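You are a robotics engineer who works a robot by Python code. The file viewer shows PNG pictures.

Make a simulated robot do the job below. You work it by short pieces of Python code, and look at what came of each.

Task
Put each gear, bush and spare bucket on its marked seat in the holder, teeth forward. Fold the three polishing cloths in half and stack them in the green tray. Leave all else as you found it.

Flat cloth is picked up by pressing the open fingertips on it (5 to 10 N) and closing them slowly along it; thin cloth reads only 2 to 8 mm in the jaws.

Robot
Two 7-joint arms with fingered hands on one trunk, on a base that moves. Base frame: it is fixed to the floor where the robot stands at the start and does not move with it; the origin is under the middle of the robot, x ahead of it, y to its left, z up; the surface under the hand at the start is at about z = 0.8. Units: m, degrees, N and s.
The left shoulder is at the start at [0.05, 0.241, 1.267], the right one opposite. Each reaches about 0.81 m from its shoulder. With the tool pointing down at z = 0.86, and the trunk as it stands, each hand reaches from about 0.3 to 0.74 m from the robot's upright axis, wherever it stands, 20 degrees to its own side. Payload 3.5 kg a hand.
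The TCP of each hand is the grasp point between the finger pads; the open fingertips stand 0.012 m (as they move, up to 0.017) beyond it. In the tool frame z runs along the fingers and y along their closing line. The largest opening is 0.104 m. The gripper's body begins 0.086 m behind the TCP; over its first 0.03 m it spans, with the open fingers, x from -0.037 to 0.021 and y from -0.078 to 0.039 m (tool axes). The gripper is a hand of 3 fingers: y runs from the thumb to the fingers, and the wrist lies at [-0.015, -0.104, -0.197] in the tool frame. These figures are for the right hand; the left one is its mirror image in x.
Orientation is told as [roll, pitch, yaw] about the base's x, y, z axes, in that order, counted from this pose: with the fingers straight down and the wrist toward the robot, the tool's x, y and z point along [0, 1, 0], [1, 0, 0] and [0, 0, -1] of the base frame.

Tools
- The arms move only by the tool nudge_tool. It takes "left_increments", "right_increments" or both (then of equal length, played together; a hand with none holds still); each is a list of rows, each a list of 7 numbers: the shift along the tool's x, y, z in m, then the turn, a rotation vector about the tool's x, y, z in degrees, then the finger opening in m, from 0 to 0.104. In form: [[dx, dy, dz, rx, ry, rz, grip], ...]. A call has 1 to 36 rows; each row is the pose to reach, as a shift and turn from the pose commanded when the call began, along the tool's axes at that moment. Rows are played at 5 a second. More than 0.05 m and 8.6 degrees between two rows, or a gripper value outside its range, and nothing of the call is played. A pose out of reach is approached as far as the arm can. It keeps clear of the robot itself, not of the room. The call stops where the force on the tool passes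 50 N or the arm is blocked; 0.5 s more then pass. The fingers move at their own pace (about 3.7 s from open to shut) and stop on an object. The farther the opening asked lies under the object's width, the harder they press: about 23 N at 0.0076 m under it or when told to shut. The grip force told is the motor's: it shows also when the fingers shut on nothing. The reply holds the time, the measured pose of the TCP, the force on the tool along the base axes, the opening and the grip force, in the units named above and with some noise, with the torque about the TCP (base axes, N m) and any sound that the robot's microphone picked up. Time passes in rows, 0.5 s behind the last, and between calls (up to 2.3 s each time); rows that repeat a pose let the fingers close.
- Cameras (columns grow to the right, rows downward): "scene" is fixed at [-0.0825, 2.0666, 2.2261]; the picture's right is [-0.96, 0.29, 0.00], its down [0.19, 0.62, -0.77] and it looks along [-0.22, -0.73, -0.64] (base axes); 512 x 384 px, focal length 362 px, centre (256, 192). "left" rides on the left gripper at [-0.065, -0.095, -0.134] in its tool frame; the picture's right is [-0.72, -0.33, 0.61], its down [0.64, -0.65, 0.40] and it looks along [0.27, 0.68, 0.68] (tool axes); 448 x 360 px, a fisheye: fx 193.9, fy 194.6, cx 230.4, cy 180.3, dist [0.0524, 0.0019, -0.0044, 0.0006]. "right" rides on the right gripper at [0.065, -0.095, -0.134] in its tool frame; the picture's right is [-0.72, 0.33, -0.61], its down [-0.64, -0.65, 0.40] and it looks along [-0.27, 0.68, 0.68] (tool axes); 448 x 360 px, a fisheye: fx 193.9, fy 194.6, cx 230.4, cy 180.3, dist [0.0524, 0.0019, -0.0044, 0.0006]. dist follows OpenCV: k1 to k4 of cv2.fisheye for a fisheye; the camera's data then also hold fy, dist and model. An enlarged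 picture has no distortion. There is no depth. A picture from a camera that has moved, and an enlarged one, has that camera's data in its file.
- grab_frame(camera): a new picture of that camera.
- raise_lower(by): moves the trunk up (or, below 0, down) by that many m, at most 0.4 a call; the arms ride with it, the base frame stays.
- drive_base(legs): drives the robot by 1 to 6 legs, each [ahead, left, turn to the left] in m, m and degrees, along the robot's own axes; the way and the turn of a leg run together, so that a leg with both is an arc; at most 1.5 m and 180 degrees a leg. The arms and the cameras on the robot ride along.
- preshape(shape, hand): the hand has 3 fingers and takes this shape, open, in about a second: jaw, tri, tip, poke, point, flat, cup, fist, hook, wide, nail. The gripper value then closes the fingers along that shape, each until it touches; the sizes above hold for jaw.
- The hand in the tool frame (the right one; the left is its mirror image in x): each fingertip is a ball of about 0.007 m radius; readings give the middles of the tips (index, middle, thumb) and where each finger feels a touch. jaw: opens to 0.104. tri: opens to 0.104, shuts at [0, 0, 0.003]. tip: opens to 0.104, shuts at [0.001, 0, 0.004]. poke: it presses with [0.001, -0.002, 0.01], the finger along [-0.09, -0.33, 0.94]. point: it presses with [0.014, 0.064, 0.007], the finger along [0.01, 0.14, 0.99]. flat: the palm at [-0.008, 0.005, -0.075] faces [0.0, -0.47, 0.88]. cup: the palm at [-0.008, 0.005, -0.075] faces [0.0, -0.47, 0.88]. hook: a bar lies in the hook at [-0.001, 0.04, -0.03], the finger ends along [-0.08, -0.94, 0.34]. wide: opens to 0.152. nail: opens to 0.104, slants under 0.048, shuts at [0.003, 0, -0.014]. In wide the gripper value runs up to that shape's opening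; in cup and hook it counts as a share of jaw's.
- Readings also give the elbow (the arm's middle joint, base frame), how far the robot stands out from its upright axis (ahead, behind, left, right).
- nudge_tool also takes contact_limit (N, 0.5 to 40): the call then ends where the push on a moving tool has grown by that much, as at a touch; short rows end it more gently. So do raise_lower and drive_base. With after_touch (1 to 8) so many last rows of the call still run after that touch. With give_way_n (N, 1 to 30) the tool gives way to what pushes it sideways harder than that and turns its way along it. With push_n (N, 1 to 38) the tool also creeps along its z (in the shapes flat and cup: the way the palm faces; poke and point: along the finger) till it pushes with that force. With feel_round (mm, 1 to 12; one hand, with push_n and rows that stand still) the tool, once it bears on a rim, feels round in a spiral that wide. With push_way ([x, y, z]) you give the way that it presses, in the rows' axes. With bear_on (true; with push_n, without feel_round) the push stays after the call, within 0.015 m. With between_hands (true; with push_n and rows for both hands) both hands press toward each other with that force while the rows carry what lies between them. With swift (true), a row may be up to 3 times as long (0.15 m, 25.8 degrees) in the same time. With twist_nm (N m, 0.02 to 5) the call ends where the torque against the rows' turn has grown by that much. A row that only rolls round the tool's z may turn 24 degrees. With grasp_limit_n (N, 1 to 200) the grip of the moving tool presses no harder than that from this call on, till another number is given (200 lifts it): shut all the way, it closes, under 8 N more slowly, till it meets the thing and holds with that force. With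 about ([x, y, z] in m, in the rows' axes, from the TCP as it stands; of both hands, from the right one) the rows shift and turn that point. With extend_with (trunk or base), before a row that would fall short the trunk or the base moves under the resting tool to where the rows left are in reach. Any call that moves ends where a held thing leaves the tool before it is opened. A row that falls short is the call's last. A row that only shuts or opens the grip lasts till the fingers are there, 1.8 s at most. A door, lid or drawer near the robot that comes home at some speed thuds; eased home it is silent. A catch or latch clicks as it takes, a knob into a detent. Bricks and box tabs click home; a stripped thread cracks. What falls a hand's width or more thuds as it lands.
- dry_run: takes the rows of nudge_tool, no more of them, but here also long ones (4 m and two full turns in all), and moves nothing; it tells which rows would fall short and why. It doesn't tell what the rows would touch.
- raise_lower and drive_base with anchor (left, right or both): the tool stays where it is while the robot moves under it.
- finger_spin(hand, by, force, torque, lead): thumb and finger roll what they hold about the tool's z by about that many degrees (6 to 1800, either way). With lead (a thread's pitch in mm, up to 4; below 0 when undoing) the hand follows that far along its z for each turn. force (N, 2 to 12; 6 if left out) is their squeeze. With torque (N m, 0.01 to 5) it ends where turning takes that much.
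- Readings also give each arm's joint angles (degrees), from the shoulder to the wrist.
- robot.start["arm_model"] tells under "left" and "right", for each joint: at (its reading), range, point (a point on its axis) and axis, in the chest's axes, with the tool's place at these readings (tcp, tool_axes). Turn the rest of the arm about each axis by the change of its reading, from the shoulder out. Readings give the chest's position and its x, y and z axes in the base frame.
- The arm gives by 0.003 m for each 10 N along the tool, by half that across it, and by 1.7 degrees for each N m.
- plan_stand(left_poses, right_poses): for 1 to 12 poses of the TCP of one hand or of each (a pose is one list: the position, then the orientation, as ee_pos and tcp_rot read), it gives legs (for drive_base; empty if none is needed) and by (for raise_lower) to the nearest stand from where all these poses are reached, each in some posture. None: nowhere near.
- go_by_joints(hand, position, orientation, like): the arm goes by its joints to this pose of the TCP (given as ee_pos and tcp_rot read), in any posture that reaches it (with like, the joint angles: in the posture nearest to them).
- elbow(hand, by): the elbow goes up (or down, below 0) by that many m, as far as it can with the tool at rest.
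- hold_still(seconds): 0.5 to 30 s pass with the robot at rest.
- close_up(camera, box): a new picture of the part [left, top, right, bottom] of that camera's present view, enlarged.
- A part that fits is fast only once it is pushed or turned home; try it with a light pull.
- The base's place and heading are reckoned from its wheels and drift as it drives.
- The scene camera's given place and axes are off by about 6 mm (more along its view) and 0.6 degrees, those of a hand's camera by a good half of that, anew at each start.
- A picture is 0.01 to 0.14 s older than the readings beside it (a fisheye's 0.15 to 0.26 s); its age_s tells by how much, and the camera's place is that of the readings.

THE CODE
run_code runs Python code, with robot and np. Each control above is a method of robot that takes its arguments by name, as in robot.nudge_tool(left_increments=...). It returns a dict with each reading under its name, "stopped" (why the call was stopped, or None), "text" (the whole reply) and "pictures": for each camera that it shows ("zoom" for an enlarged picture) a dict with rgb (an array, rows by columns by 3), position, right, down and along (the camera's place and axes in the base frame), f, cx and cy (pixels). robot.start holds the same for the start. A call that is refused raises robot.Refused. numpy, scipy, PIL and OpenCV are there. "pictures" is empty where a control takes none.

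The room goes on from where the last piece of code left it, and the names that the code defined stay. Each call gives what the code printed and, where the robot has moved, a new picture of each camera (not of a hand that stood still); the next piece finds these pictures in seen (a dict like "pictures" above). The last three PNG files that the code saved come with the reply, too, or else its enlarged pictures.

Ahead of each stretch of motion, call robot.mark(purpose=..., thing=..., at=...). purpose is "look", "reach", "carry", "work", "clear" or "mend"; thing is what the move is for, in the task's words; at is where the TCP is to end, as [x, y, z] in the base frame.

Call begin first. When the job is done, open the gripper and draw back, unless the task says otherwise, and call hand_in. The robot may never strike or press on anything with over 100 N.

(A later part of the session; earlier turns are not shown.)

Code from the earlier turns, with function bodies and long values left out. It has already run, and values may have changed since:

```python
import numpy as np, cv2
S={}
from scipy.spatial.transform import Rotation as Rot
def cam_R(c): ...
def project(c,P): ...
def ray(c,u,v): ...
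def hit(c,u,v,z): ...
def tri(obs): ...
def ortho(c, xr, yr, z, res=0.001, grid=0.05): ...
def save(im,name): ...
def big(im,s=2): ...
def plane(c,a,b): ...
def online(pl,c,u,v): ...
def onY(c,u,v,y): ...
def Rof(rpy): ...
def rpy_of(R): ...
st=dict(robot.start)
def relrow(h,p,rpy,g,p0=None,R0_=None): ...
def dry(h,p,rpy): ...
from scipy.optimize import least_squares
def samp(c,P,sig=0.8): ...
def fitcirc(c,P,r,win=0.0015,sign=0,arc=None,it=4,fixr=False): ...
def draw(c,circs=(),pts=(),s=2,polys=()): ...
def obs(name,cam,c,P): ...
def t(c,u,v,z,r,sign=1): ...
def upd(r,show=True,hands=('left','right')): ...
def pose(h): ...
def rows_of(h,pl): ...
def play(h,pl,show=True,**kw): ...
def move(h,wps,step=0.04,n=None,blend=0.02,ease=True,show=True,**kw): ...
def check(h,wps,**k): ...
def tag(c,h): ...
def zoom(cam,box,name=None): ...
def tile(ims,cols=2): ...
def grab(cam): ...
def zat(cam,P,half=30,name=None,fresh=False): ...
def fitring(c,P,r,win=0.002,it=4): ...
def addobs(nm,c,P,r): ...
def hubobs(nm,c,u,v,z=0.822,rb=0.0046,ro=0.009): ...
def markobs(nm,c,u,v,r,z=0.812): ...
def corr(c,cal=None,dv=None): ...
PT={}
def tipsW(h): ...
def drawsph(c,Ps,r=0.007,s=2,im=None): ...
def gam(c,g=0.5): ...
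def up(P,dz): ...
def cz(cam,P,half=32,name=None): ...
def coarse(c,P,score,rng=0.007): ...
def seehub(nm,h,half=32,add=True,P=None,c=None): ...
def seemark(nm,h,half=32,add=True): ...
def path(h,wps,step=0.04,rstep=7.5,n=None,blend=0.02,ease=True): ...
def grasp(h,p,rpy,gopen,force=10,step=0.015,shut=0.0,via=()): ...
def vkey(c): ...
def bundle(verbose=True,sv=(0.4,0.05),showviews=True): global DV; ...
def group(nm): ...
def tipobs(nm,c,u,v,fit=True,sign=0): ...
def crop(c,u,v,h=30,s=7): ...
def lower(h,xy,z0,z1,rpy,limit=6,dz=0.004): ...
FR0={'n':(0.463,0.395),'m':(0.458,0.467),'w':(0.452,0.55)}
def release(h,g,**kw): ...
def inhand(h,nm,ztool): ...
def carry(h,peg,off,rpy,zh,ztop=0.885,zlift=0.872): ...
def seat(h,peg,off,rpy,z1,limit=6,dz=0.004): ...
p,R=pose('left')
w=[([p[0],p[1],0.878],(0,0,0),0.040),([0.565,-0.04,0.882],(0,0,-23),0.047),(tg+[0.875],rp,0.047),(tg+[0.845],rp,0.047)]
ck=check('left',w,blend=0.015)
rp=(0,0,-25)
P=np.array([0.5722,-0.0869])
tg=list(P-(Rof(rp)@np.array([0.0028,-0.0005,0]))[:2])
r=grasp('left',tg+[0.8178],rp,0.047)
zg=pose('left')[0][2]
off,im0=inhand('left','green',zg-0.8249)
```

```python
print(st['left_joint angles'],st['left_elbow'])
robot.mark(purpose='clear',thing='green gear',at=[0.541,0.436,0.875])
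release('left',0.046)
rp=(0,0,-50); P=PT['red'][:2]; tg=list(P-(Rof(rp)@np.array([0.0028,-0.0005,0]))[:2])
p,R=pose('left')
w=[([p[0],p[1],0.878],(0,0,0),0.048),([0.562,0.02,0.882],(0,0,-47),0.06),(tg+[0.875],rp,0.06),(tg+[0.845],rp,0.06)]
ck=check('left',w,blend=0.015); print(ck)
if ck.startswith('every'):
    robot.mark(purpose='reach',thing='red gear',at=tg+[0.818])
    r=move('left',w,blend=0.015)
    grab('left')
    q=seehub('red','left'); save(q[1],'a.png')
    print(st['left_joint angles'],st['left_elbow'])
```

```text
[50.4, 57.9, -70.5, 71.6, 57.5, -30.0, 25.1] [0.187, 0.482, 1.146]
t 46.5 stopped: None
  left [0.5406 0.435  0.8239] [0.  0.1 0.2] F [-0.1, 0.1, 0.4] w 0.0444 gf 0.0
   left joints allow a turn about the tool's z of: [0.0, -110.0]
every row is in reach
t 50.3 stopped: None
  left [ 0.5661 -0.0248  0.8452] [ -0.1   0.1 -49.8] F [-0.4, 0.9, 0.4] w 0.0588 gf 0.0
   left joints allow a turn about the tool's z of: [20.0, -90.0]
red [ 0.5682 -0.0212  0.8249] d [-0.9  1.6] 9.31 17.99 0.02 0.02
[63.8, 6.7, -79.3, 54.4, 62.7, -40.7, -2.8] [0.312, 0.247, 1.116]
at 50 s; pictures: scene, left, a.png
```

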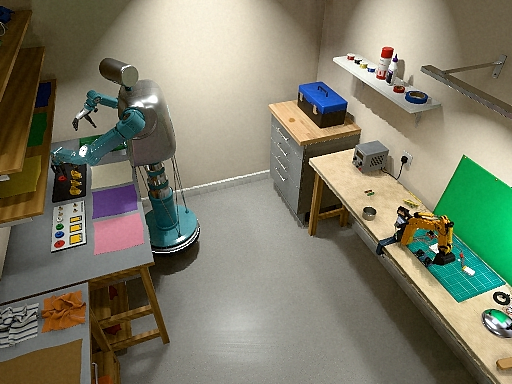

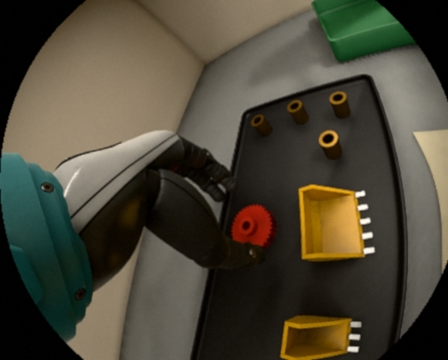

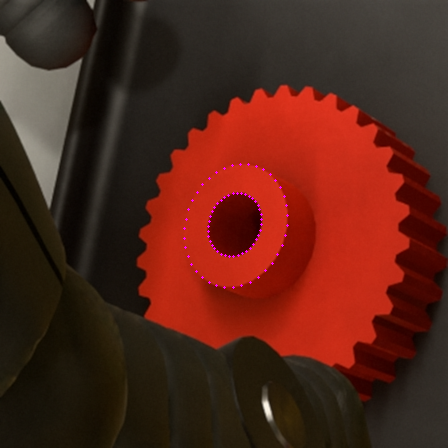

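```python
rp=(0,0,-50); P=np.array([0.5682,-0.0212]); tg=list(P-(Rof(rp)@np.array([0.0028,-0.0005,0]))[:2])
robot.mark(purpose='reach',thing='red gear',at=tg+[0.818])
r=grasp('left',tg+[0.8178],rp,0.06)
zg=pose('left')[0][2]
off,im0=inhand('left','red',zg-0.8249)
cz('left',(0.49,-0.026,0.82),60,'bk_w1'); cz('left',(0.485,0.058,0.82),50,'bk_n1')
if 0.034<st['left_grip_width']<0.048:
    robot.mark(purpose='carry',thing='red gear',at=[0.53,0.564,0.826])
    carry('left','tgr',off,(0,0,-5),0.865)
    off2,im=inhand('left','red',off[2])
    ims=[im0,im]
    for nm in ('tgb','tgg','tgw'):
        c=cz('left',PT[nm],30); Q,rr,e=fitcirc(c,PT[nm],0.0021,win=0.0012,sign=1); print(nm,((Q-PT[nm])*1000).round(1),round(rr*2000,2),round(e,2)); ims.append(draw(c,[(Q,rr)],s=1))
    c=cz('left',PT['mr'],40); ims.append(draw(c,[(PT['mr'],0.025),(PT['tgr'],0.002)],s=1))
    save(tile(ims,3),'a.png')
    for k,(x,y) in FR0.items(): cz('left',(x,y,0.815),50,'f2_'+k)
```

```text
t 53.0 stopped: None
  left [ 0.5665 -0.023   0.8175] [  0.2  -0.2 -50.4] F [0.0, 0.0, 0.5] w 0.0395 gf 10.0
   left joints allow a turn about the tool's z of: [0.0, 0.0]
[[-0.0066, 0.026, 0.0038], [0.0106, 0.0263, 0.0036], [0.0, -0.0288, 0.0025]]
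red [ 0.5686 -0.0202  0.8249] d [0.2 1.2] 9.35 18.07 0.02 0.03
in tool [ 0.0034 -0.0008 -0.0074] touch [[-0.0042, 0.0219, 0.0039], [0.0099, 0.0224, 0.004], [0.0013, -0.0234, 0.0028]]
t 57.2 stopped: None
  left [0.5301 0.5636 0.8652] [ 0.3  0.1 -4.9] F [-0.2, -0.2, -0.2] w 0.0392 gf 9.8
   left joints allow a turn about the tool's z of: [10.0, 0.0]
red [0.5297 0.5671 0.8726] d [-0.6  1.1] 9.38 18.06 0.02 0.03
in tool [ 0.0035 -0.0007 -0.0074] touch [[-0.005, 0.0208, 0.0038], [0.0098, 0.0212, 0.0045], [0.0012, -0.0224, 0.0037]]
tgb [-0.1 -0.3  0. ] 4.24 0.02
tgg [-0.1 -0.3  0. ] 4.27 0.04
tgw [-0.2 -0.2  0. ] 4.43 0.05
at 57 s; pictures: scene, left, a.png
```

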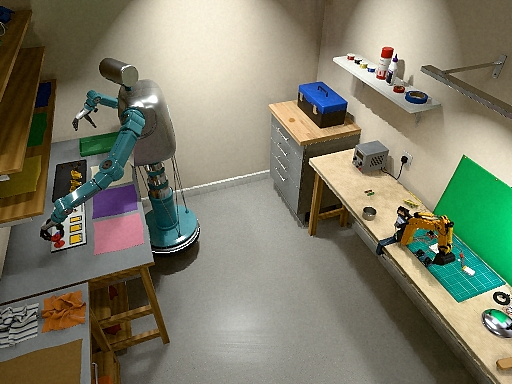

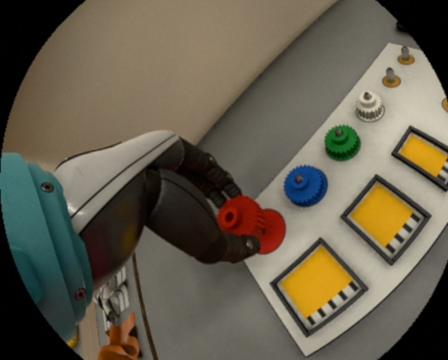

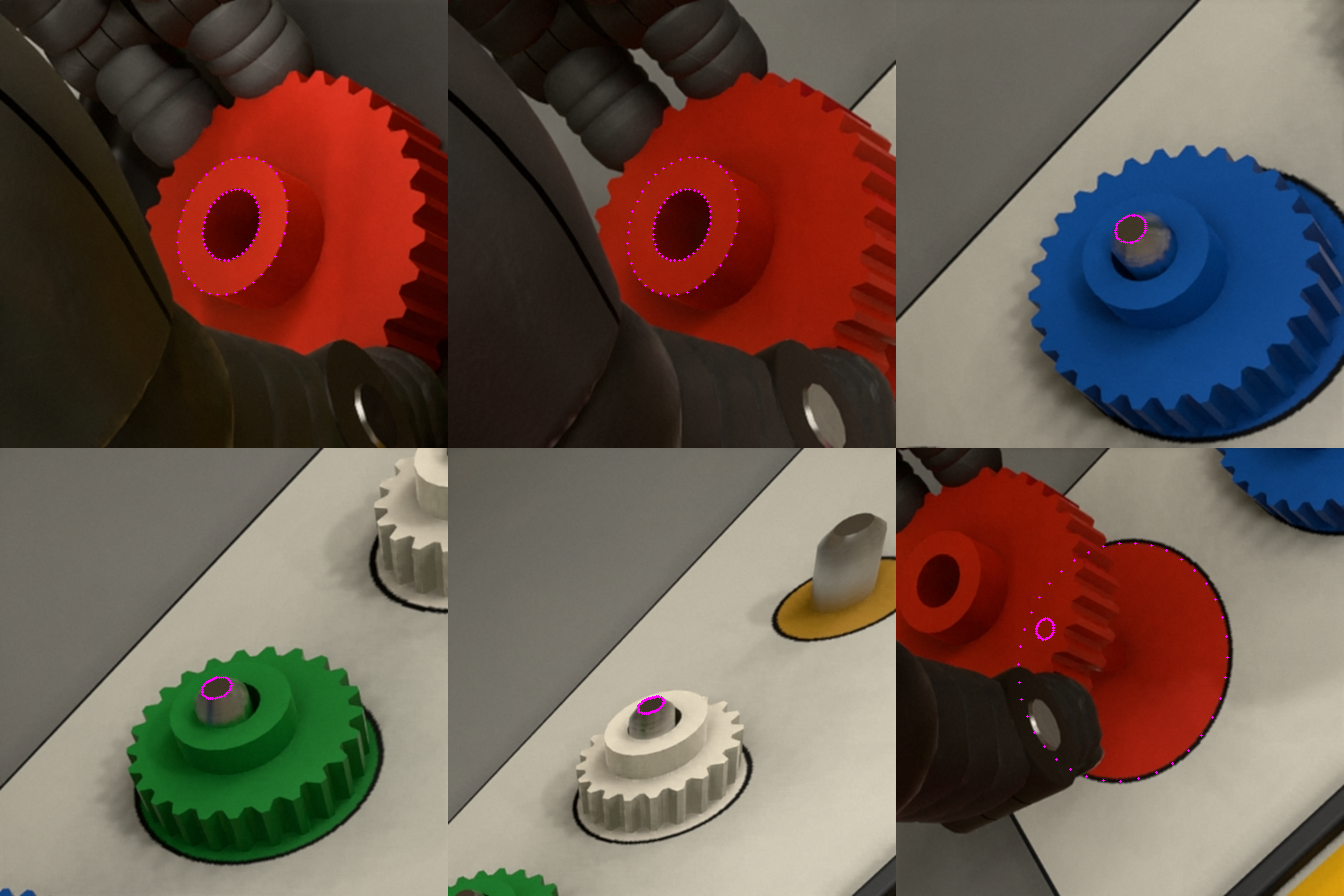

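```python
PT['tgr']=np.array([0.5298,0.5670,0.8388])
seat('left','tgr',off2,(0,0,-5),zg+0.0058)
print(st['left_joint angles'],st['left_elbow'])
grab('left'); z=zat('left',pose('left')[0],40); save(z['rgb'],'a.png')
save(tile([big(S['bk_w1']['rgb']),big(S['bk_n1']['rgb'])]),'b.png')
save(tile([ortho(corr(S['f2_'+k]),(x-0.05,x+0.05),(y-0.05,y+0.05),0.8132+0.008,0.0002,0.01) for k,(x,y) in FR0.items()][::-1],3),'c.png')
```

```text
lateral correction mm [ 0.1 -0.1]
t 59.8 stopped: None
  left [0.5301 0.5634 0.8246] [-0.2  0.1 -4.9] F [0.0, 0.2, 3.3] w 0.0388 gf 10.2
   left joints allow a turn about the tool's z of: [0.0, 0.0]
[50.2, 52.7, -57.5, 35.6, 106.9, -36.3, -45.4] [0.204, 0.466, 1.1369]
at 60 s; pictures: scene, left, a.png, b.png, c.png
```

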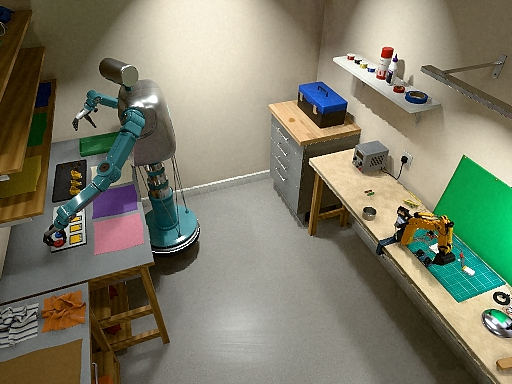

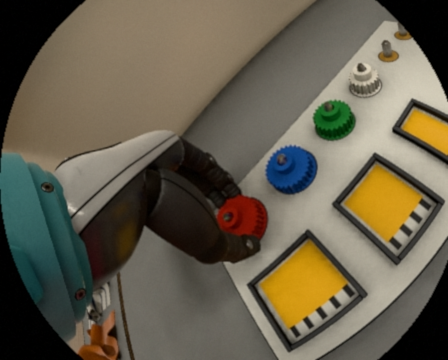

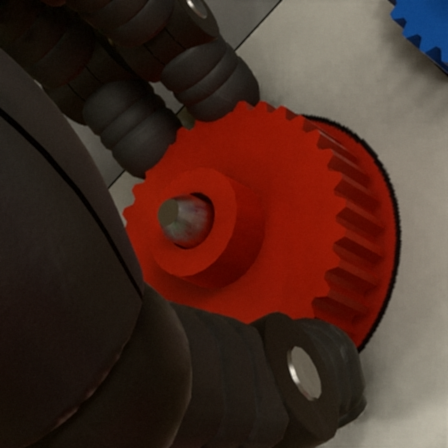

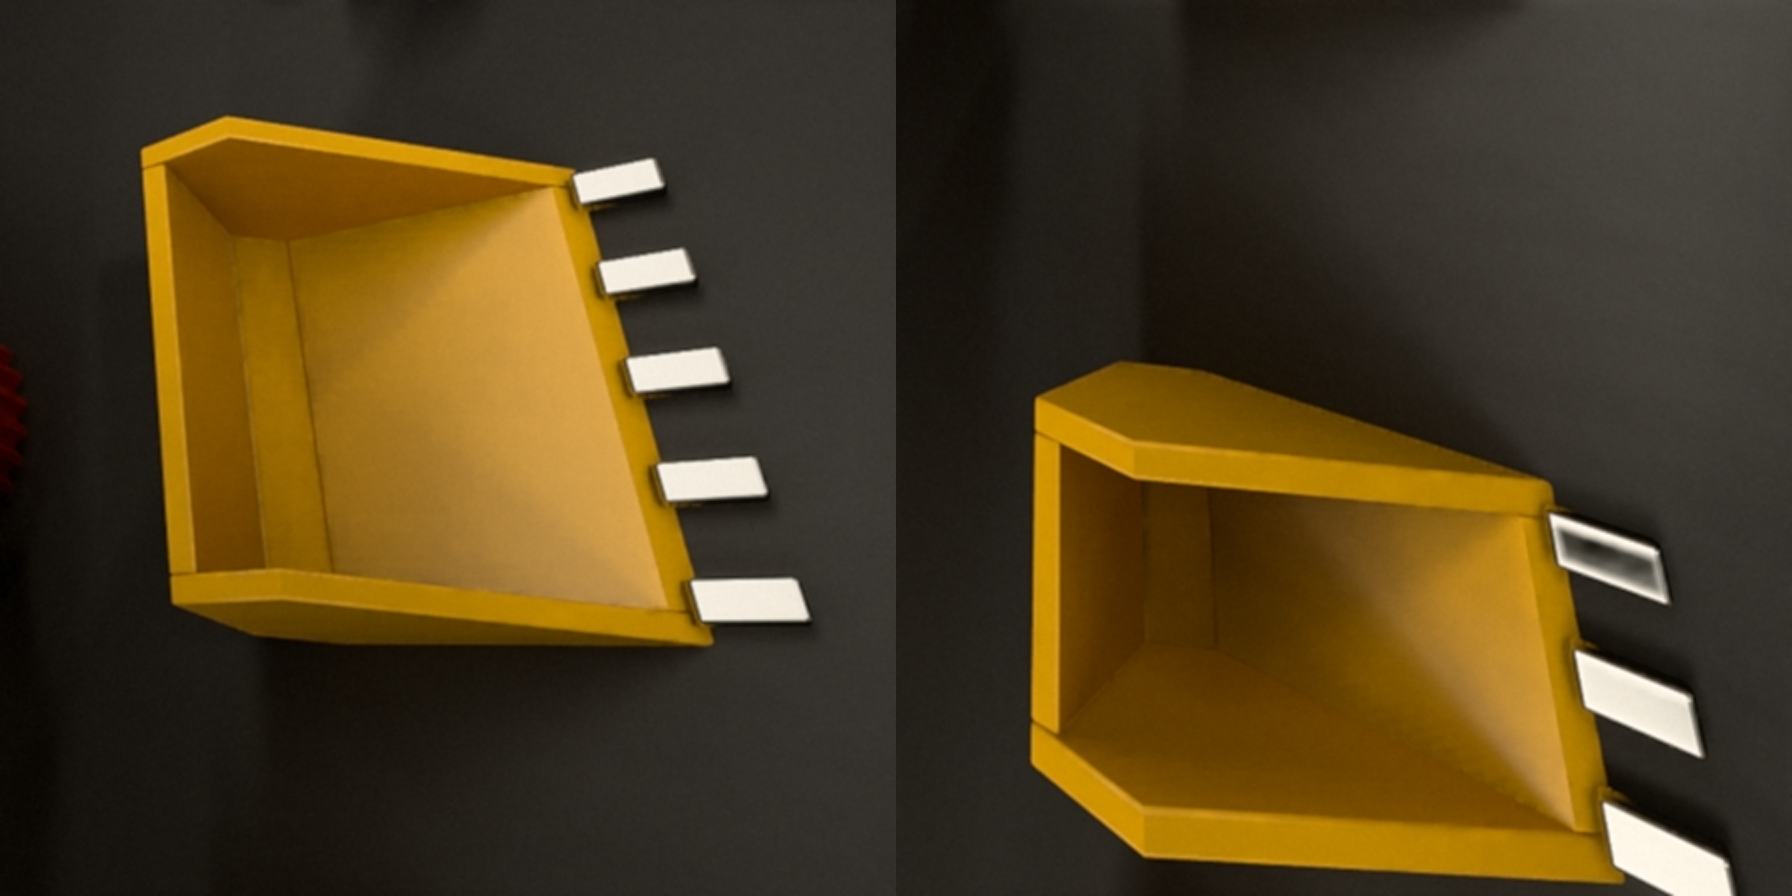

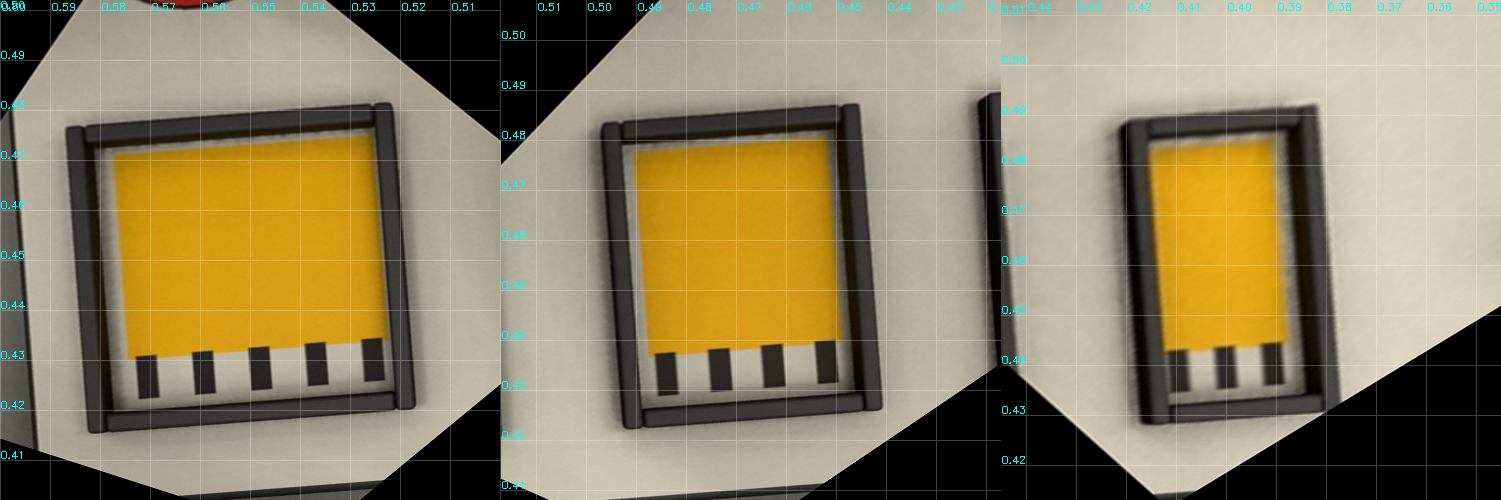

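```python
A=corr(S['bk_w1']);B=corr(S['l0_gear2']);C=corr(S['r0_gear'])
W={}
for nm,a,b in [('backR',(143,150),(612,513)),('backL',(172,604),(432,703)),('peakR',(227,116),(667,511)),('peakL',(281,600),(487,710)),('toothL',(809,621),(676,832)),('toothR',(655,158),(860,648)),('lipL',(713,644),(634,836))]:
    W[nm],res=tri([(A,a[0]/2,a[1]/2),(B,b[0]/2,b[1]/2)]); print(nm,W[nm].round(4),res)
print(tri([(A,143/2,150/2),(C,409/2,641/2)]),tri([(A,172/2,604/2),(C,63/2,462/2)]))
ey=W['backL']-W['backR']; ey[2]=0; wd=np.linalg.norm(ey); ey/=wd; ex=np.cross(ey,[0,0,1]); O=(W['backL']+W['backR'])/2; O[2]=0.805
print('width',wd,'yaw',np.degrees(np.arctan2(ex[1],ex[0])))
for k,v in W.items(): print(k,(np.array([ex@(v-O),ey@(v-O),v[2]-O[2]])*1000).round(1))
# side profile on the left wall plane from the oblique view
for uv in [(432,703),(436,768),(470,799),(634,836),(487,710)]:
    v=online((ey,ey@W['backL']),B,uv[0]/2,uv[1]/2); print(uv,(np.array([ex@(v-O),v[2]-O[2]])*1000).round(1))
def opt(k,c,r,z): x,y=FR0[k]; return np.array([x+0.05-r*0.0002,y+0.05-c*0.0002,z])
c1=corr(S['f1_m']);c2=corr(S['f2_m'])
for a,b in [((93,112),(105,122)),((364,92),(358,104)),((388,412),(382,409)),((117,434),(127,429))]:
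    u1=project(c1,opt('m',*a,0.8132));u2=project(c2,opt('m',*b,0.8212)); print(tri([(c1,*u1),(c2,*u2)]))
```

```text
backR [ 0.5106 -0.0501  0.8431] [0.0005 0.0005]
backL [0.5027 0.0018 0.8405] [0.0002 0.0002]
peakR [ 0.5005 -0.0529  0.8438] [0.0003 0.0003]
peakL [ 4.915e-01 -6.000e-04  8.408e-01] [0.0008 0.0008]
toothL [ 0.4537 -0.0094  0.8101] [0.0005 0.0005]
toothR [ 0.4628 -0.0599  0.8101] [0.0006 0.0006]
lipL [ 0.4608 -0.0065  0.8075] [0.0008 0.0008]
(array([ 0.51533595, -0.05429456,  0.83508267]), array([0.0002, 0.0002])) (array([0.50613623, 0.00142766, 0.83354341]), array([0.0002, 0.0002]))
width 0.05253911940043313 yaw 8.678533256392349
backR [  0.  -26.3  38.1]
backL [-0.  26.3 35.5]
peakR [-10.5 -27.5  38.8]
peakL [-11.5  25.5  35.8]
toothL [-50.2  22.5   5.1]
toothR [-48.8 -28.8   5.1]
lipL [-42.7  24.4   2.5]
(432, 703) [-0.3 35.5]
(436, 768) [ 0.  12.5]
(470, 799) [-8.  4.]
(634, 836) [-44.9   6.1]
(487, 710) [-13.   37.1]
(array([0.48401414, 0.49586566, 0.81899073]), array([0.0002, 0.0002]))
(array([0.48840439, 0.44394804, 0.81702362]), array([0.0001, 0.0001]))
(array([0.42607631, 0.43926239, 0.81768118]), array([0., 0.]))
(array([0.4220006 , 0.49135917, 0.81871035]), array([0.0001, 0.0001]))
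at 60 s; pictures: none, as the robot has not moved
```

```python
for nm,uv,z in [('backR',(143,150),.834),('backL',(172,604),.834),('peakR',(227,116),.834),('peakL',(281,600),.834),('toothL',(809,621),.809),('toothR',(655,158),.809),('lipL',(713,644),.806),('lipR',(575,168),.808)]:
    W[nm]=hit(A,uv[0]/2,uv[1]/2,z)
ey=W['backL']-W['backR']; ey[2]=0; wd=np.linalg.norm(ey); ey/=wd; ex=np.cross(ey,[0,0,1]); O=(W['backL']+W['backR'])/2; O[2]=0.805
print('width',wd,'yaw',np.degrees(np.arctan2(ex[1],ex[0])),O)
for k,v in W.items(): print(k,(np.array([ex@(v-O),ey@(v-O),v[2]-O[2]])*1000).round(1))
def Rz(a): return Rot.from_euler('z',a,degrees=True).as_matrix()
def bucket_pts(b,w,H=0.029,Lg=0.0525):
    # b: (x,y,z floor,yaw) of the middle of the back's foot
    prof=[(0,H),(-0.012,H),(-0.044,0.003),(-0.044,0),(-0.008,0),(0,0.008)]
    T=lambda q:np.array(b[:3])+Rz(b[3])@np.array(q)
    return [[T((x,s*w/2,z)) for x,z in prof] for s in (1,-1)]+[[T((0,w/2,H)),T((0,-w/2,H))],[T((-Lg,w/2-.002,0.004)),T((-Lg,-w/2+.002,0.004))]]
bw=(O[0],O[1],0.805,np.degrees(np.arctan2(ex[1],ex[0])))
save(tile([draw(A,polys=bucket_pts(bw,wd)),draw(B,polys=bucket_pts(bw,wd))]),'a.png')
for k,(x,y) in FR0.items(): cz('left',(x,y,0.815),56,'f3_'+k)
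FRM={'m':np.array([0.4551,0.4676])}
u=Rz(4.35)@np.array([0,1,0])
FRM['n']=FRM['m']-u[:2]*0.071; FRM['w']=FRM['m']+u[:2]*0.085
def rect(c,a,b,z,yaw=4.35): return [np.r_[c,z]+Rz(yaw)@np.array([i*a/2,j*b/2,0]) for i,j in ((1,1),(1,-1),(-1,-1),(-1,1))]
FW={'n':0.038,'m':0.052,'w':0.066}
save(tile([draw(corr(S[f+k]),polys=[rect(FRM[k],0.0625,FW[k],0.818),rect(FRM[k],0.0545,FW[k]-0.008,0.818)],s=1.4) for f,k in [('f2_','w'),('f2_','m'),('f1_','n'),('f3_','w'),('f1_','m'),('f2_','n')]],3),'b.png')
```

```text
width 0.057198554286237456 yaw 9.99253118844316 [ 0.5106591  -0.02669193  0.805     ]
backR [ -0.  -28.6  29. ]
backL [-0.  28.6 29. ]
peakR [-11.4 -30.2  29. ]
peakL [-11.5  28.3  29. ]
toothL [-52.8  27.    4. ]
toothR [-52.6 -24.4   4. ]
lipL [-45.   28.8   1. ]
lipR [-44.8 -25.8   3. ]
at 60 s; pictures: a.png, b.png
```

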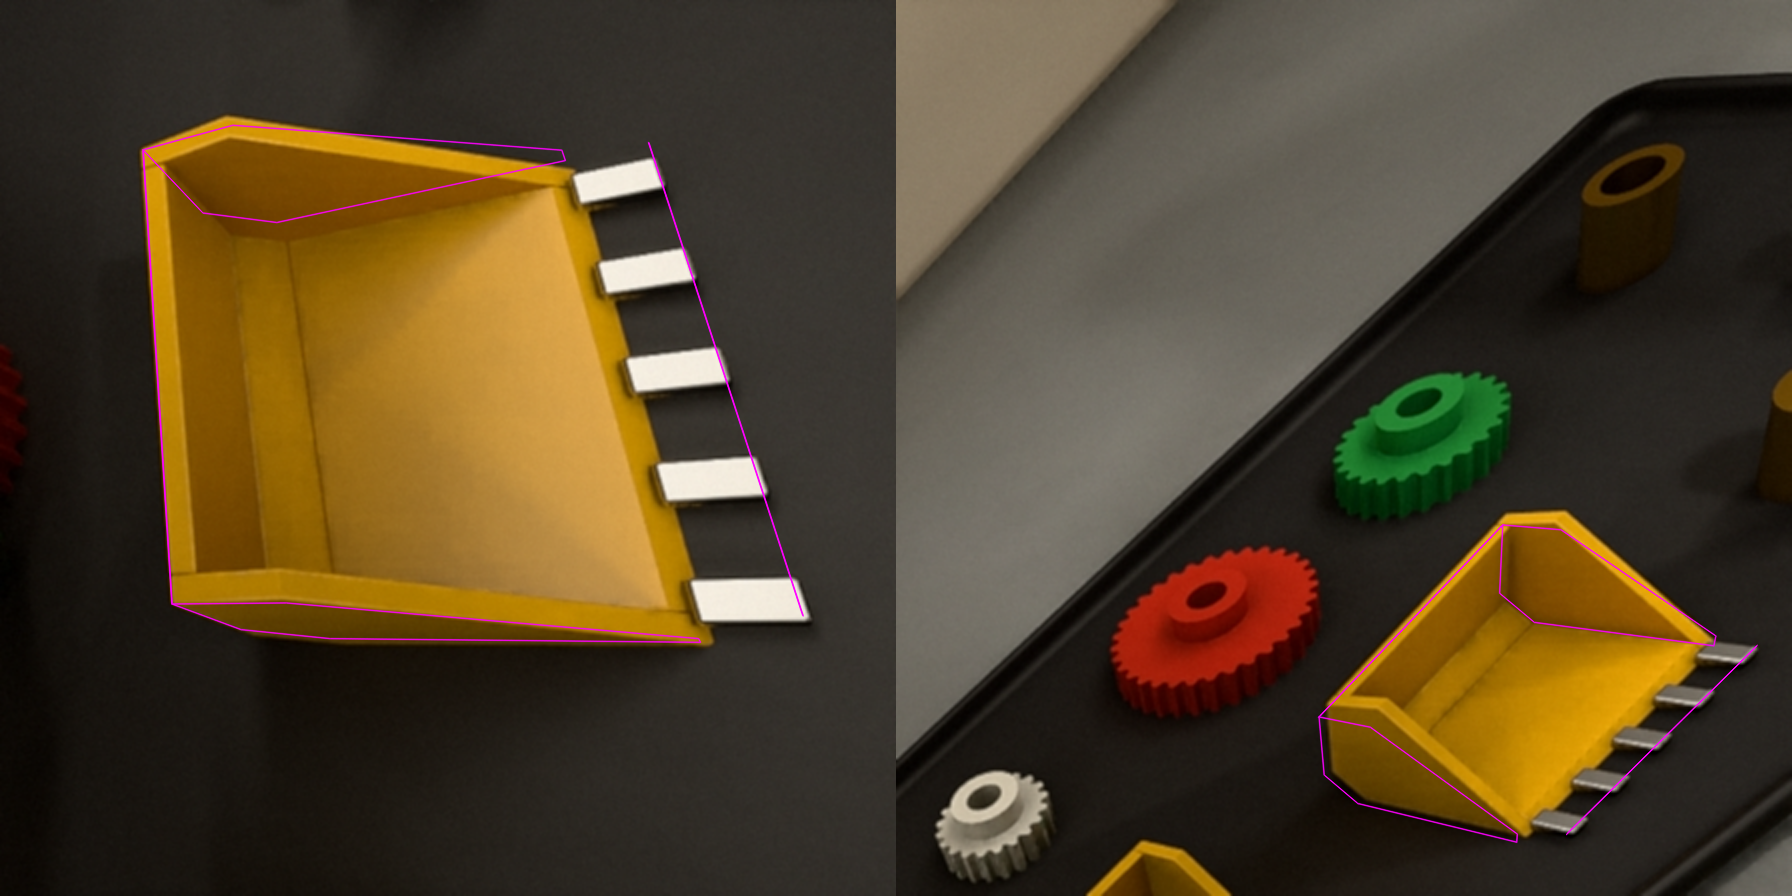

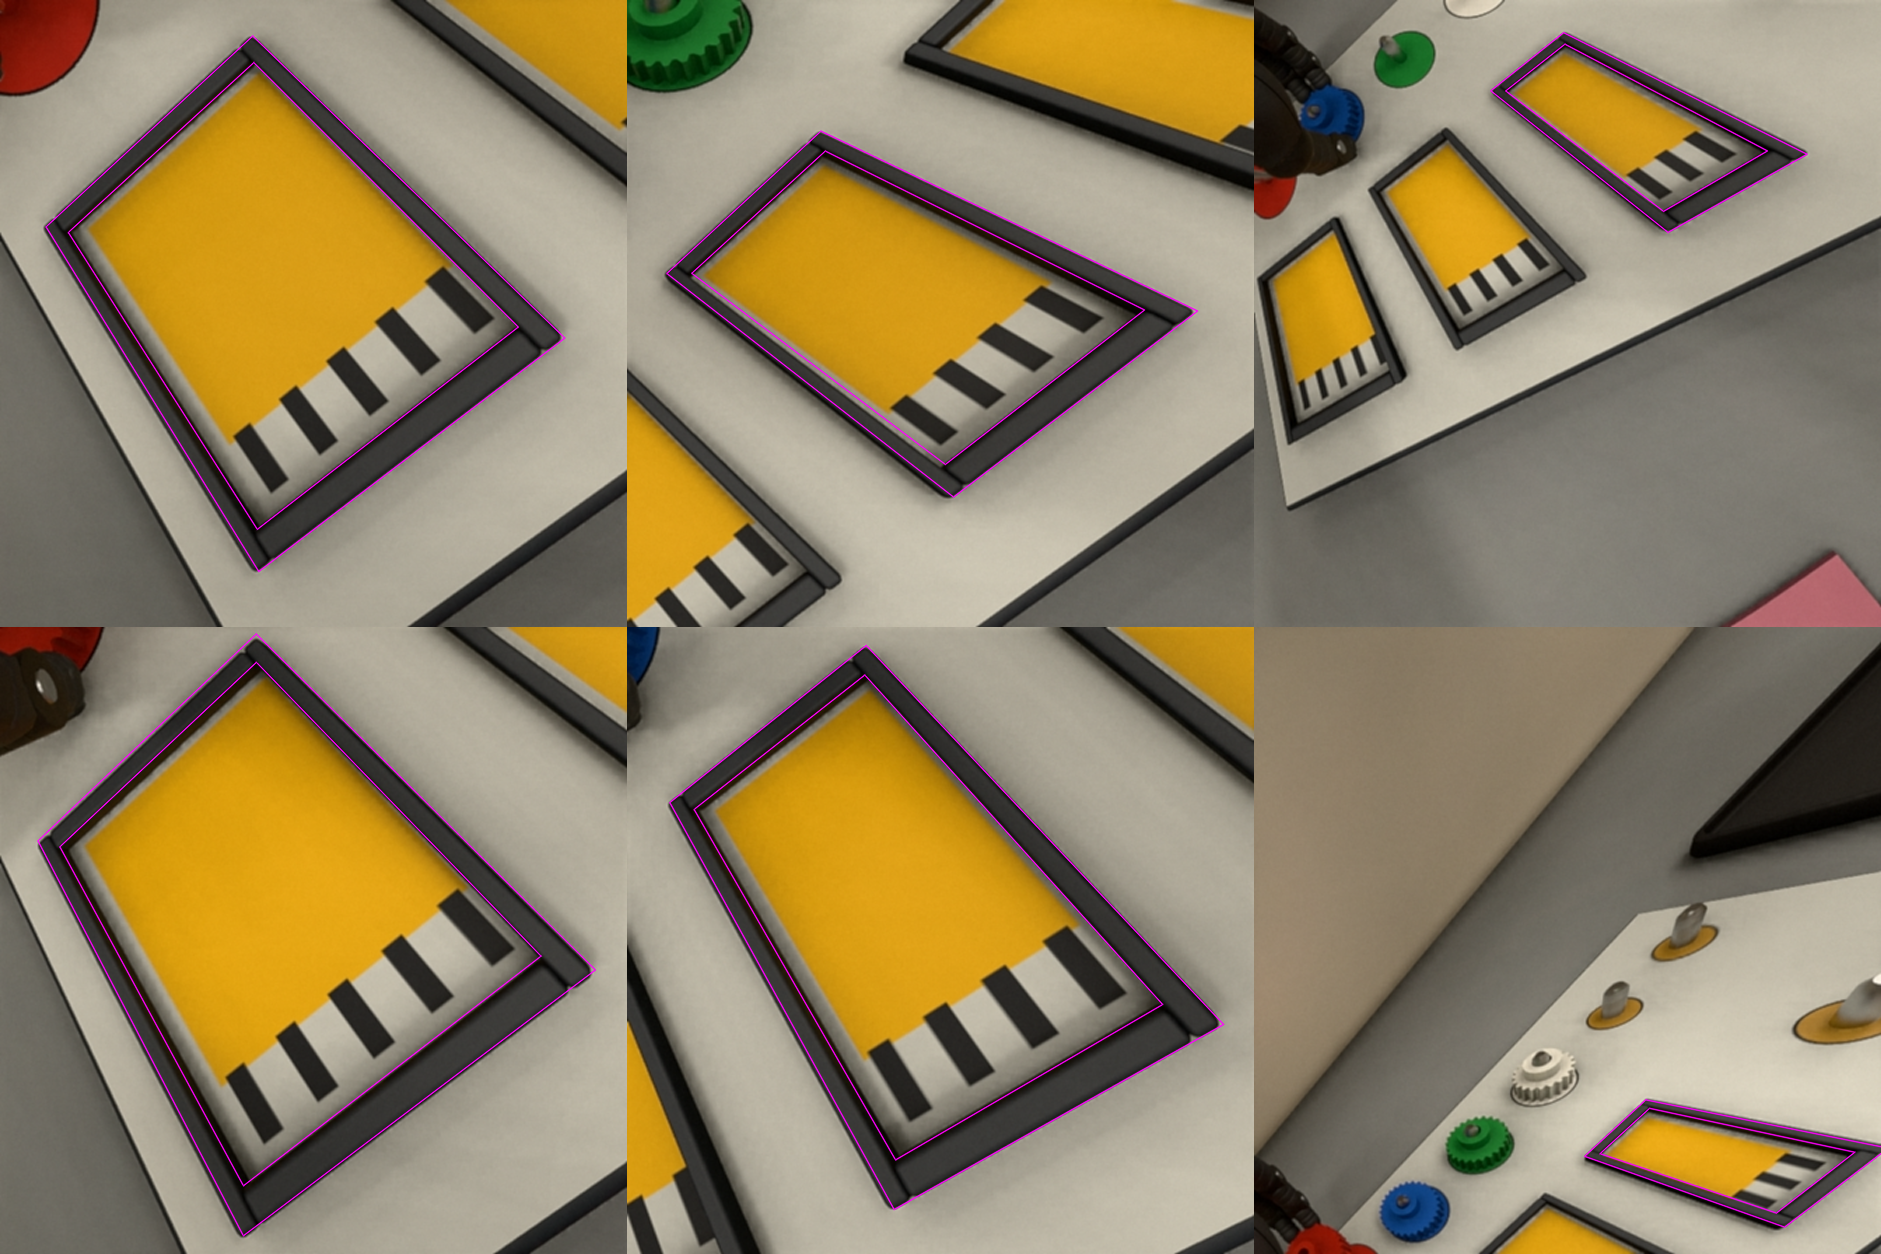

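```python
def bmodel(q,w):
    Hb,Hp,xp,Ll,Lt,zt,ins=q
    m={}
    for s,n in ((1,'L'),(-1,'R')):
        m['back'+n]=(0,s*w/2,Hb); m['peak'+n]=(-xp,s*w/2,Hp); m['lip'+n]=(-Ll,s*w/2,0.5); m['tooth'+n]=(-Lt,s*(w/2-ins),zt)
    return {k:np.array(v)/1000 for k,v in m.items()}
D=corr(S['r2'])
ob=[(A,'backR',143,150),(A,'backL',172,604),(A,'peakR',227,116),(A,'peakL',281,600),(A,'toothL',809,621),(A,'toothR',655,158),(A,'lipL',713,644),
    (B,'backR',612,513),(B,'backL',432,703),(B,'peakR',667,511),(B,'peakL',487,710),(B,'toothL',676,832),(B,'toothR',860,648),(B,'lipL',634,836),(C,'backR',409,641),(C,'backL',63,462),(C,'peakL',29,512)]
def f(x):
    m=bmodel(x[4:11],x[3]); res=[]
    for c,k,u,v in ob:
        dv=x[11:14] if c is A else x[14:17] if c is B else x[17:20]
        P=np.array([x[0],x[1],805])/1000+Rz(x[2])@m[k]+dv/1000
        res+=list((project(c,P)-[u/2,v/2])/0.8)
    return np.r_[res,x[11:]/0.6]
s=least_squares(f,[510,-27,10,54,31,34,12,43,51,4,1]+[0]*9,loss='soft_l1')
print(s.x.round(1),np.abs(s.fun).max().round(1)); BQ=s.x[4:11]
```

```text
[ 5.094e+02 -2.690e+01  1.020e+01  5.560e+01  3.240e+01  3.420e+01
  1.160e+01  4.350e+01  5.130e+01  3.000e+00  1.900e+00 -4.000e-01
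  1.200e+00  0.000e+00  0.000e+00 -5.000e-01  2.000e-01  3.000e-01
 -1.000e-01  0.000e+00] 7.4
at 60 s; pictures: none, as the robot has not moved
```

```python
def fitb(ob,w,x0,zf=805,freew=False,tilt=False):
    def f(x):
        m=bmodel(BQ,x[3]); res=[]
        for c,k,u,v in ob:
            P=np.array([x[0],x[1],x[4]])/1000+Rz(x[2])@m[k]; res+=list((project(c,P)-[u,v])/1.0)
        return np.r_[res,(x[3]-w)/(2 if freew else 0.1),(x[4]-zf)/0.3]
    s=least_squares(f,list(x0)+[w,zf],loss='soft_l1'); print('bucket',s.x.round(1),'res',np.abs(s.fun).max().round(1)); return s.x
E=corr(S['l0_gear']);F=corr(S['r0_gear2']);G_=corr(S['bk_n1'])
bm=fitb([(E,'backL',391/2,767/2),(E,'backR',611/2,627/2),(F,'backL',82/2,397/2),(F,'backR',241/2,549/2),(F,'peakR',163/2,560/2)],41,[500,140,-10],freew=True)
bn=fitb([(G_,'backR',140/2,398/2),(G_,'backL',135/2,762/2),(G_,'peakR',234/2,441/2),(G_,'peakL',248/2,856/2),(G_,'toothR',765/2,548/2),(F,'backL',440/2,666/2),(F,'backR',567/2,738/2)],27,[505,60,5],freew=True)
bw=np.array([509.4,-26.9,10.2,55,805])
def bgrasp(b): return np.array([b[0],b[1],824])/1000+Rz(b[2])@np.array([-0.0175,0,0]),(0,0,b[2]-90)
for b in (bm,bn,bw):
    p,rp=bgrasp(b); print(p.round(4),rp,dry('left',p,rp).split('\n')[0][:150])
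for k in 'mnw':
    p=np.r_[FRM[k],0.831]+Rz(4.35)@np.array([0.009,0,0]); print(k,p.round(4),dry('left',p,(0,0,-85.65)).split('\n')[0][:150])
```

```text
bucket [502.5 134.4 -10.   40.8 805.2] res 2.2
bucket [505.6  62.6   7.1  27.7 805.5] res 3.7
[0.4852 0.1375 0.824 ] (0, 0, np.float64(-99.96705079700982)) every row is in reach
[0.4882 0.0604 0.824 ] (0, 0, np.float64(-82.85421598733984)) every row is in reach
[ 0.4922 -0.03    0.824 ] (0, 0, np.float64(-79.8)) every row is in reach
m [0.4641 0.4683 0.831 ] left hand would fall short: row 1 (row 1: the arm is stretched; short by 0.033 m and 24.0 degrees; the last pose is in reach with the trunk moved by -
n [0.4695 0.3975 0.831 ] every row is in reach
w [0.4576 0.553  0.831 ] left hand would fall short: row 1 (row 1: the arm is stretched; short by 0.057 m and 64.0 degrees; the last pose is in reach with the trunk moved by -
at 60 s; pictures: scene
```

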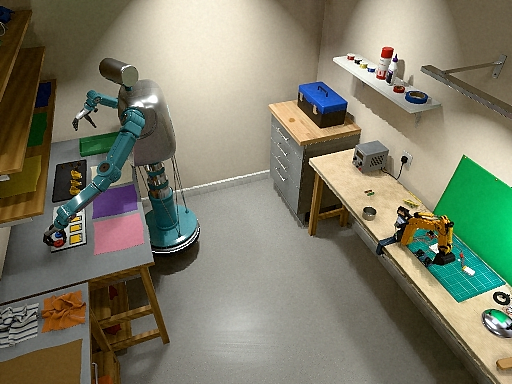

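```python
robot.mark(purpose='clear',thing='red gear',at=[0.530,0.563,0.875])
release('left',0.058)
pg,rp=bgrasp(bn); p,R=pose('left')
w=[([p[0],p[1],0.878],(0,0,-5),0.058),([0.492,0.10,0.886],(0,0,-79),0.04),([pg[0],pg[1],0.878],rp,0.04),([pg[0],pg[1],0.864],rp,0.04)]
ck=check('left',w,blend=0.015); print(ck)
if ck.startswith('every'):
    robot.mark(purpose='reach',thing='narrow spare bucket',at=list(pg))
    r=move('left',w,blend=0.015)
    print(st['left_joint angles'],st['left_elbow'])
    grab('left')
    def bpolys(b):
        T=lambda q:np.array([b[0],b[1],b[4]])/1000+Rz(b[2])@np.array(q)/1000
        w=b[3]; Hb,Hp,xp,Ll,Lt,zt,ins=BQ
        prof=[(0,Hb),(-xp,Hp),(-Ll,3),(-Ll,0),(-8,0),(0,8)]
        return [[T((x,s*w/2,z)) for x,z in prof] for s in (1,-1)]+[[T((0,w/2,Hb)),T((0,-w/2,Hb))],[T((-Lt,w/2-ins,zt)),T((-Lt,-w/2+ins,zt))]]
    c1=cz('left',(0.485,0.06,0.82),42,'bk_n2'); c2=cz('left',(0.488,-0.03,0.82),50,'bk_w2')
    save(tile([draw(c1,polys=bpolys(bn)),draw(c2,polys=bpolys(bw))]),'a.png')
```

```text
t 61.1 stopped: None
  left [0.5296 0.5631 0.8234] [-0.2  0.2 -4.9] F [-0.1, 0.0, 0.6] w 0.0584 gf 0.0
   left joints allow a turn about the tool's z of: [0.0, 0.0]
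every row is in reach
t 64.9 stopped: None
  left [0.4868 0.0608 0.8648] [  0.2   0.1 -82.9] F [-0.3, 0.2, 0.3] w 0.0403 gf 0.0
   left joints allow a turn about the tool's z of: [60.0, -160.0]
[61.5, 27.2, -76.4, 77.1, 87.2, -52.0, -44.9] [0.288, 0.354, 1.119]
at 65 s; pictures: scene, left, a.png
```

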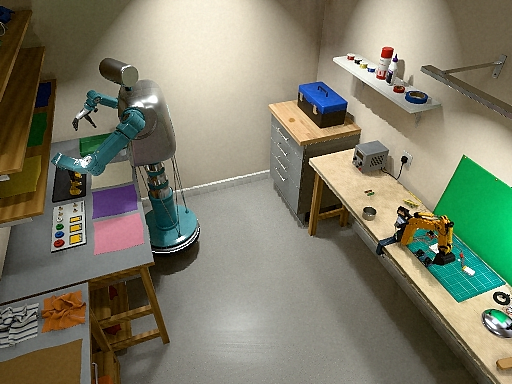

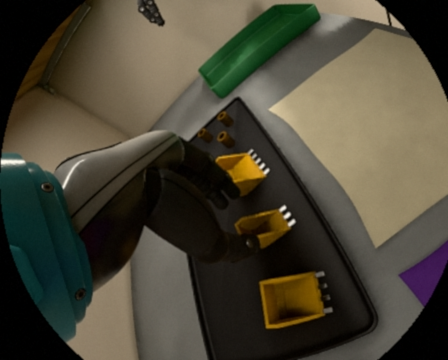

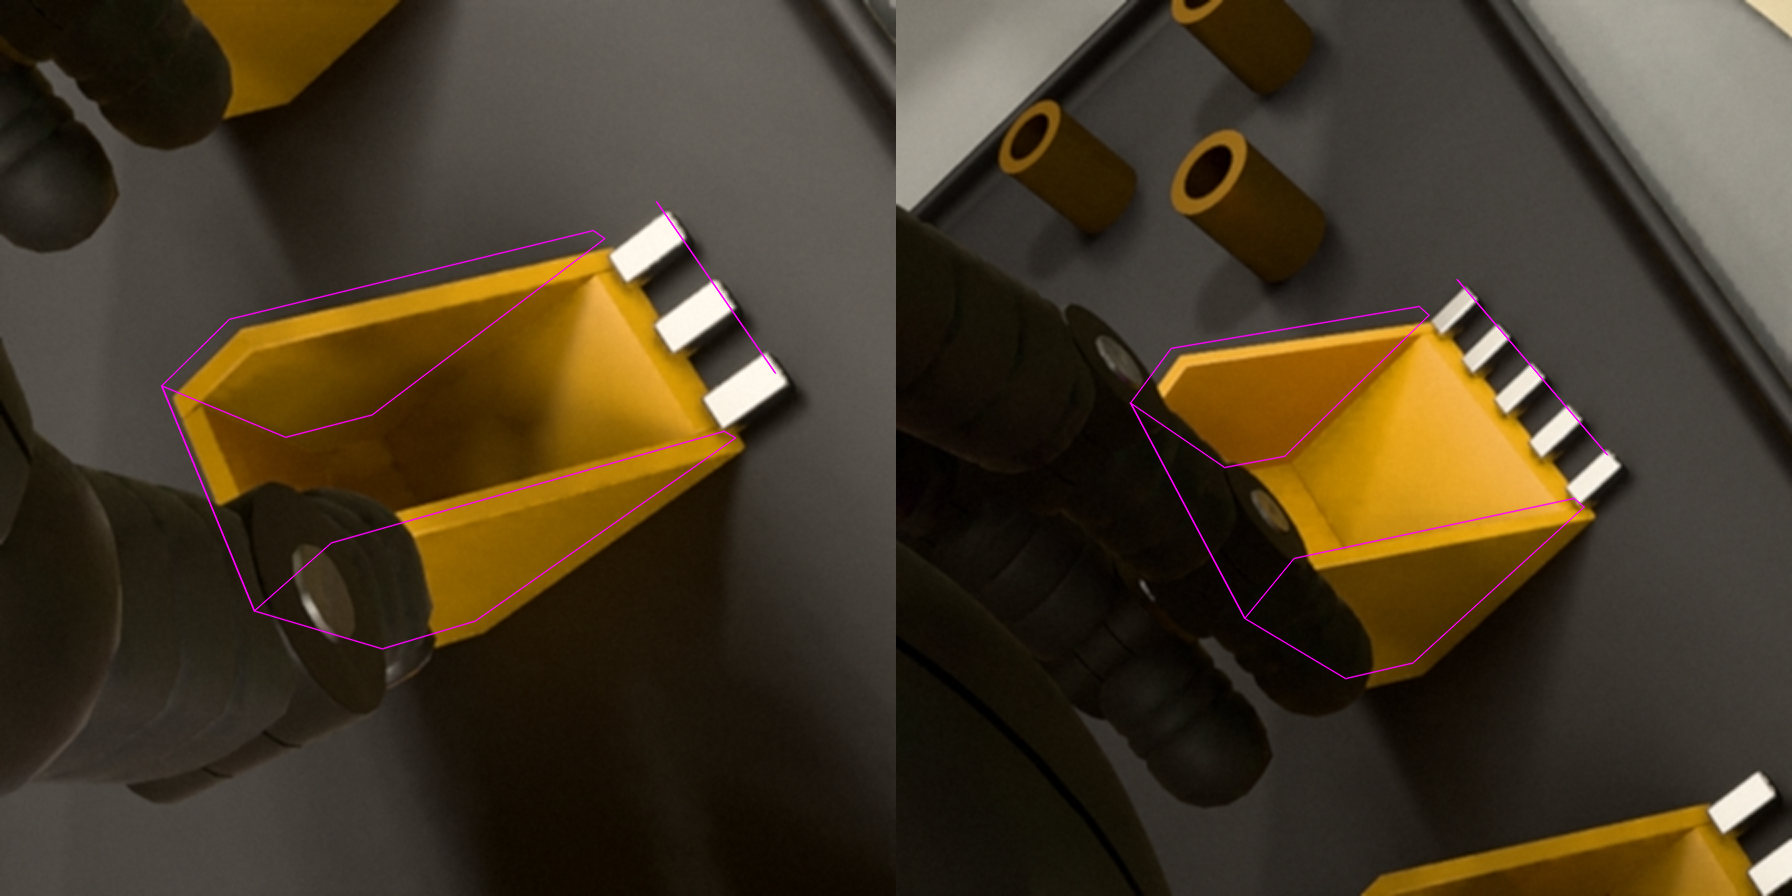

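```python
pg=pg+[0,0.0008,0]
robot.mark(purpose='reach',thing='narrow spare bucket',at=list(pg))
r=grasp('left',pg,rp,0.04,force=9)
print(st.get('left_touch'))
grab('left')
c1=cz('left',(0.48,0.06,0.82),50,'bk_n3'); c2=cz('left',(0.48,0.137,0.82),60,'bk_m3')
save(tile([draw(c1,polys=bpolys(bn)),draw(c2,polys=bpolys(bm))]),'a.png')
ims=[seehub(n,'left')[1] for n in ('b2','b1')]
```

```text
t 67.9 stopped: None
  left [0.4881 0.061  0.8243] [  0.   -0.2 -82.9] F [-0.3, -0.3, 0.1] w 0.0252 gf 8.8
   left joints allow a turn about the tool's z of: [40.0, -180.0]
[[-0.0055, 0.0175, 0.0028], [0.0107, 0.0179, 0.0035], [-0.0017, -0.02, 0.0025]]
[[-0.0059, 0.0129, 0.0033], [0.0102, 0.0131, 0.0039], [0.0005, -0.0142, 0.0027]]
b2 [ 0.4781 -0.154   0.8288] d [-1.4  2.5] 11.4 18.35 0.13 0.07
b1 [ 0.4911 -0.1038  0.8288] d [-1.3  2.1] 11.51 17.96 0.07 0.1
at 68 s; pictures: scene, left, a.png
```

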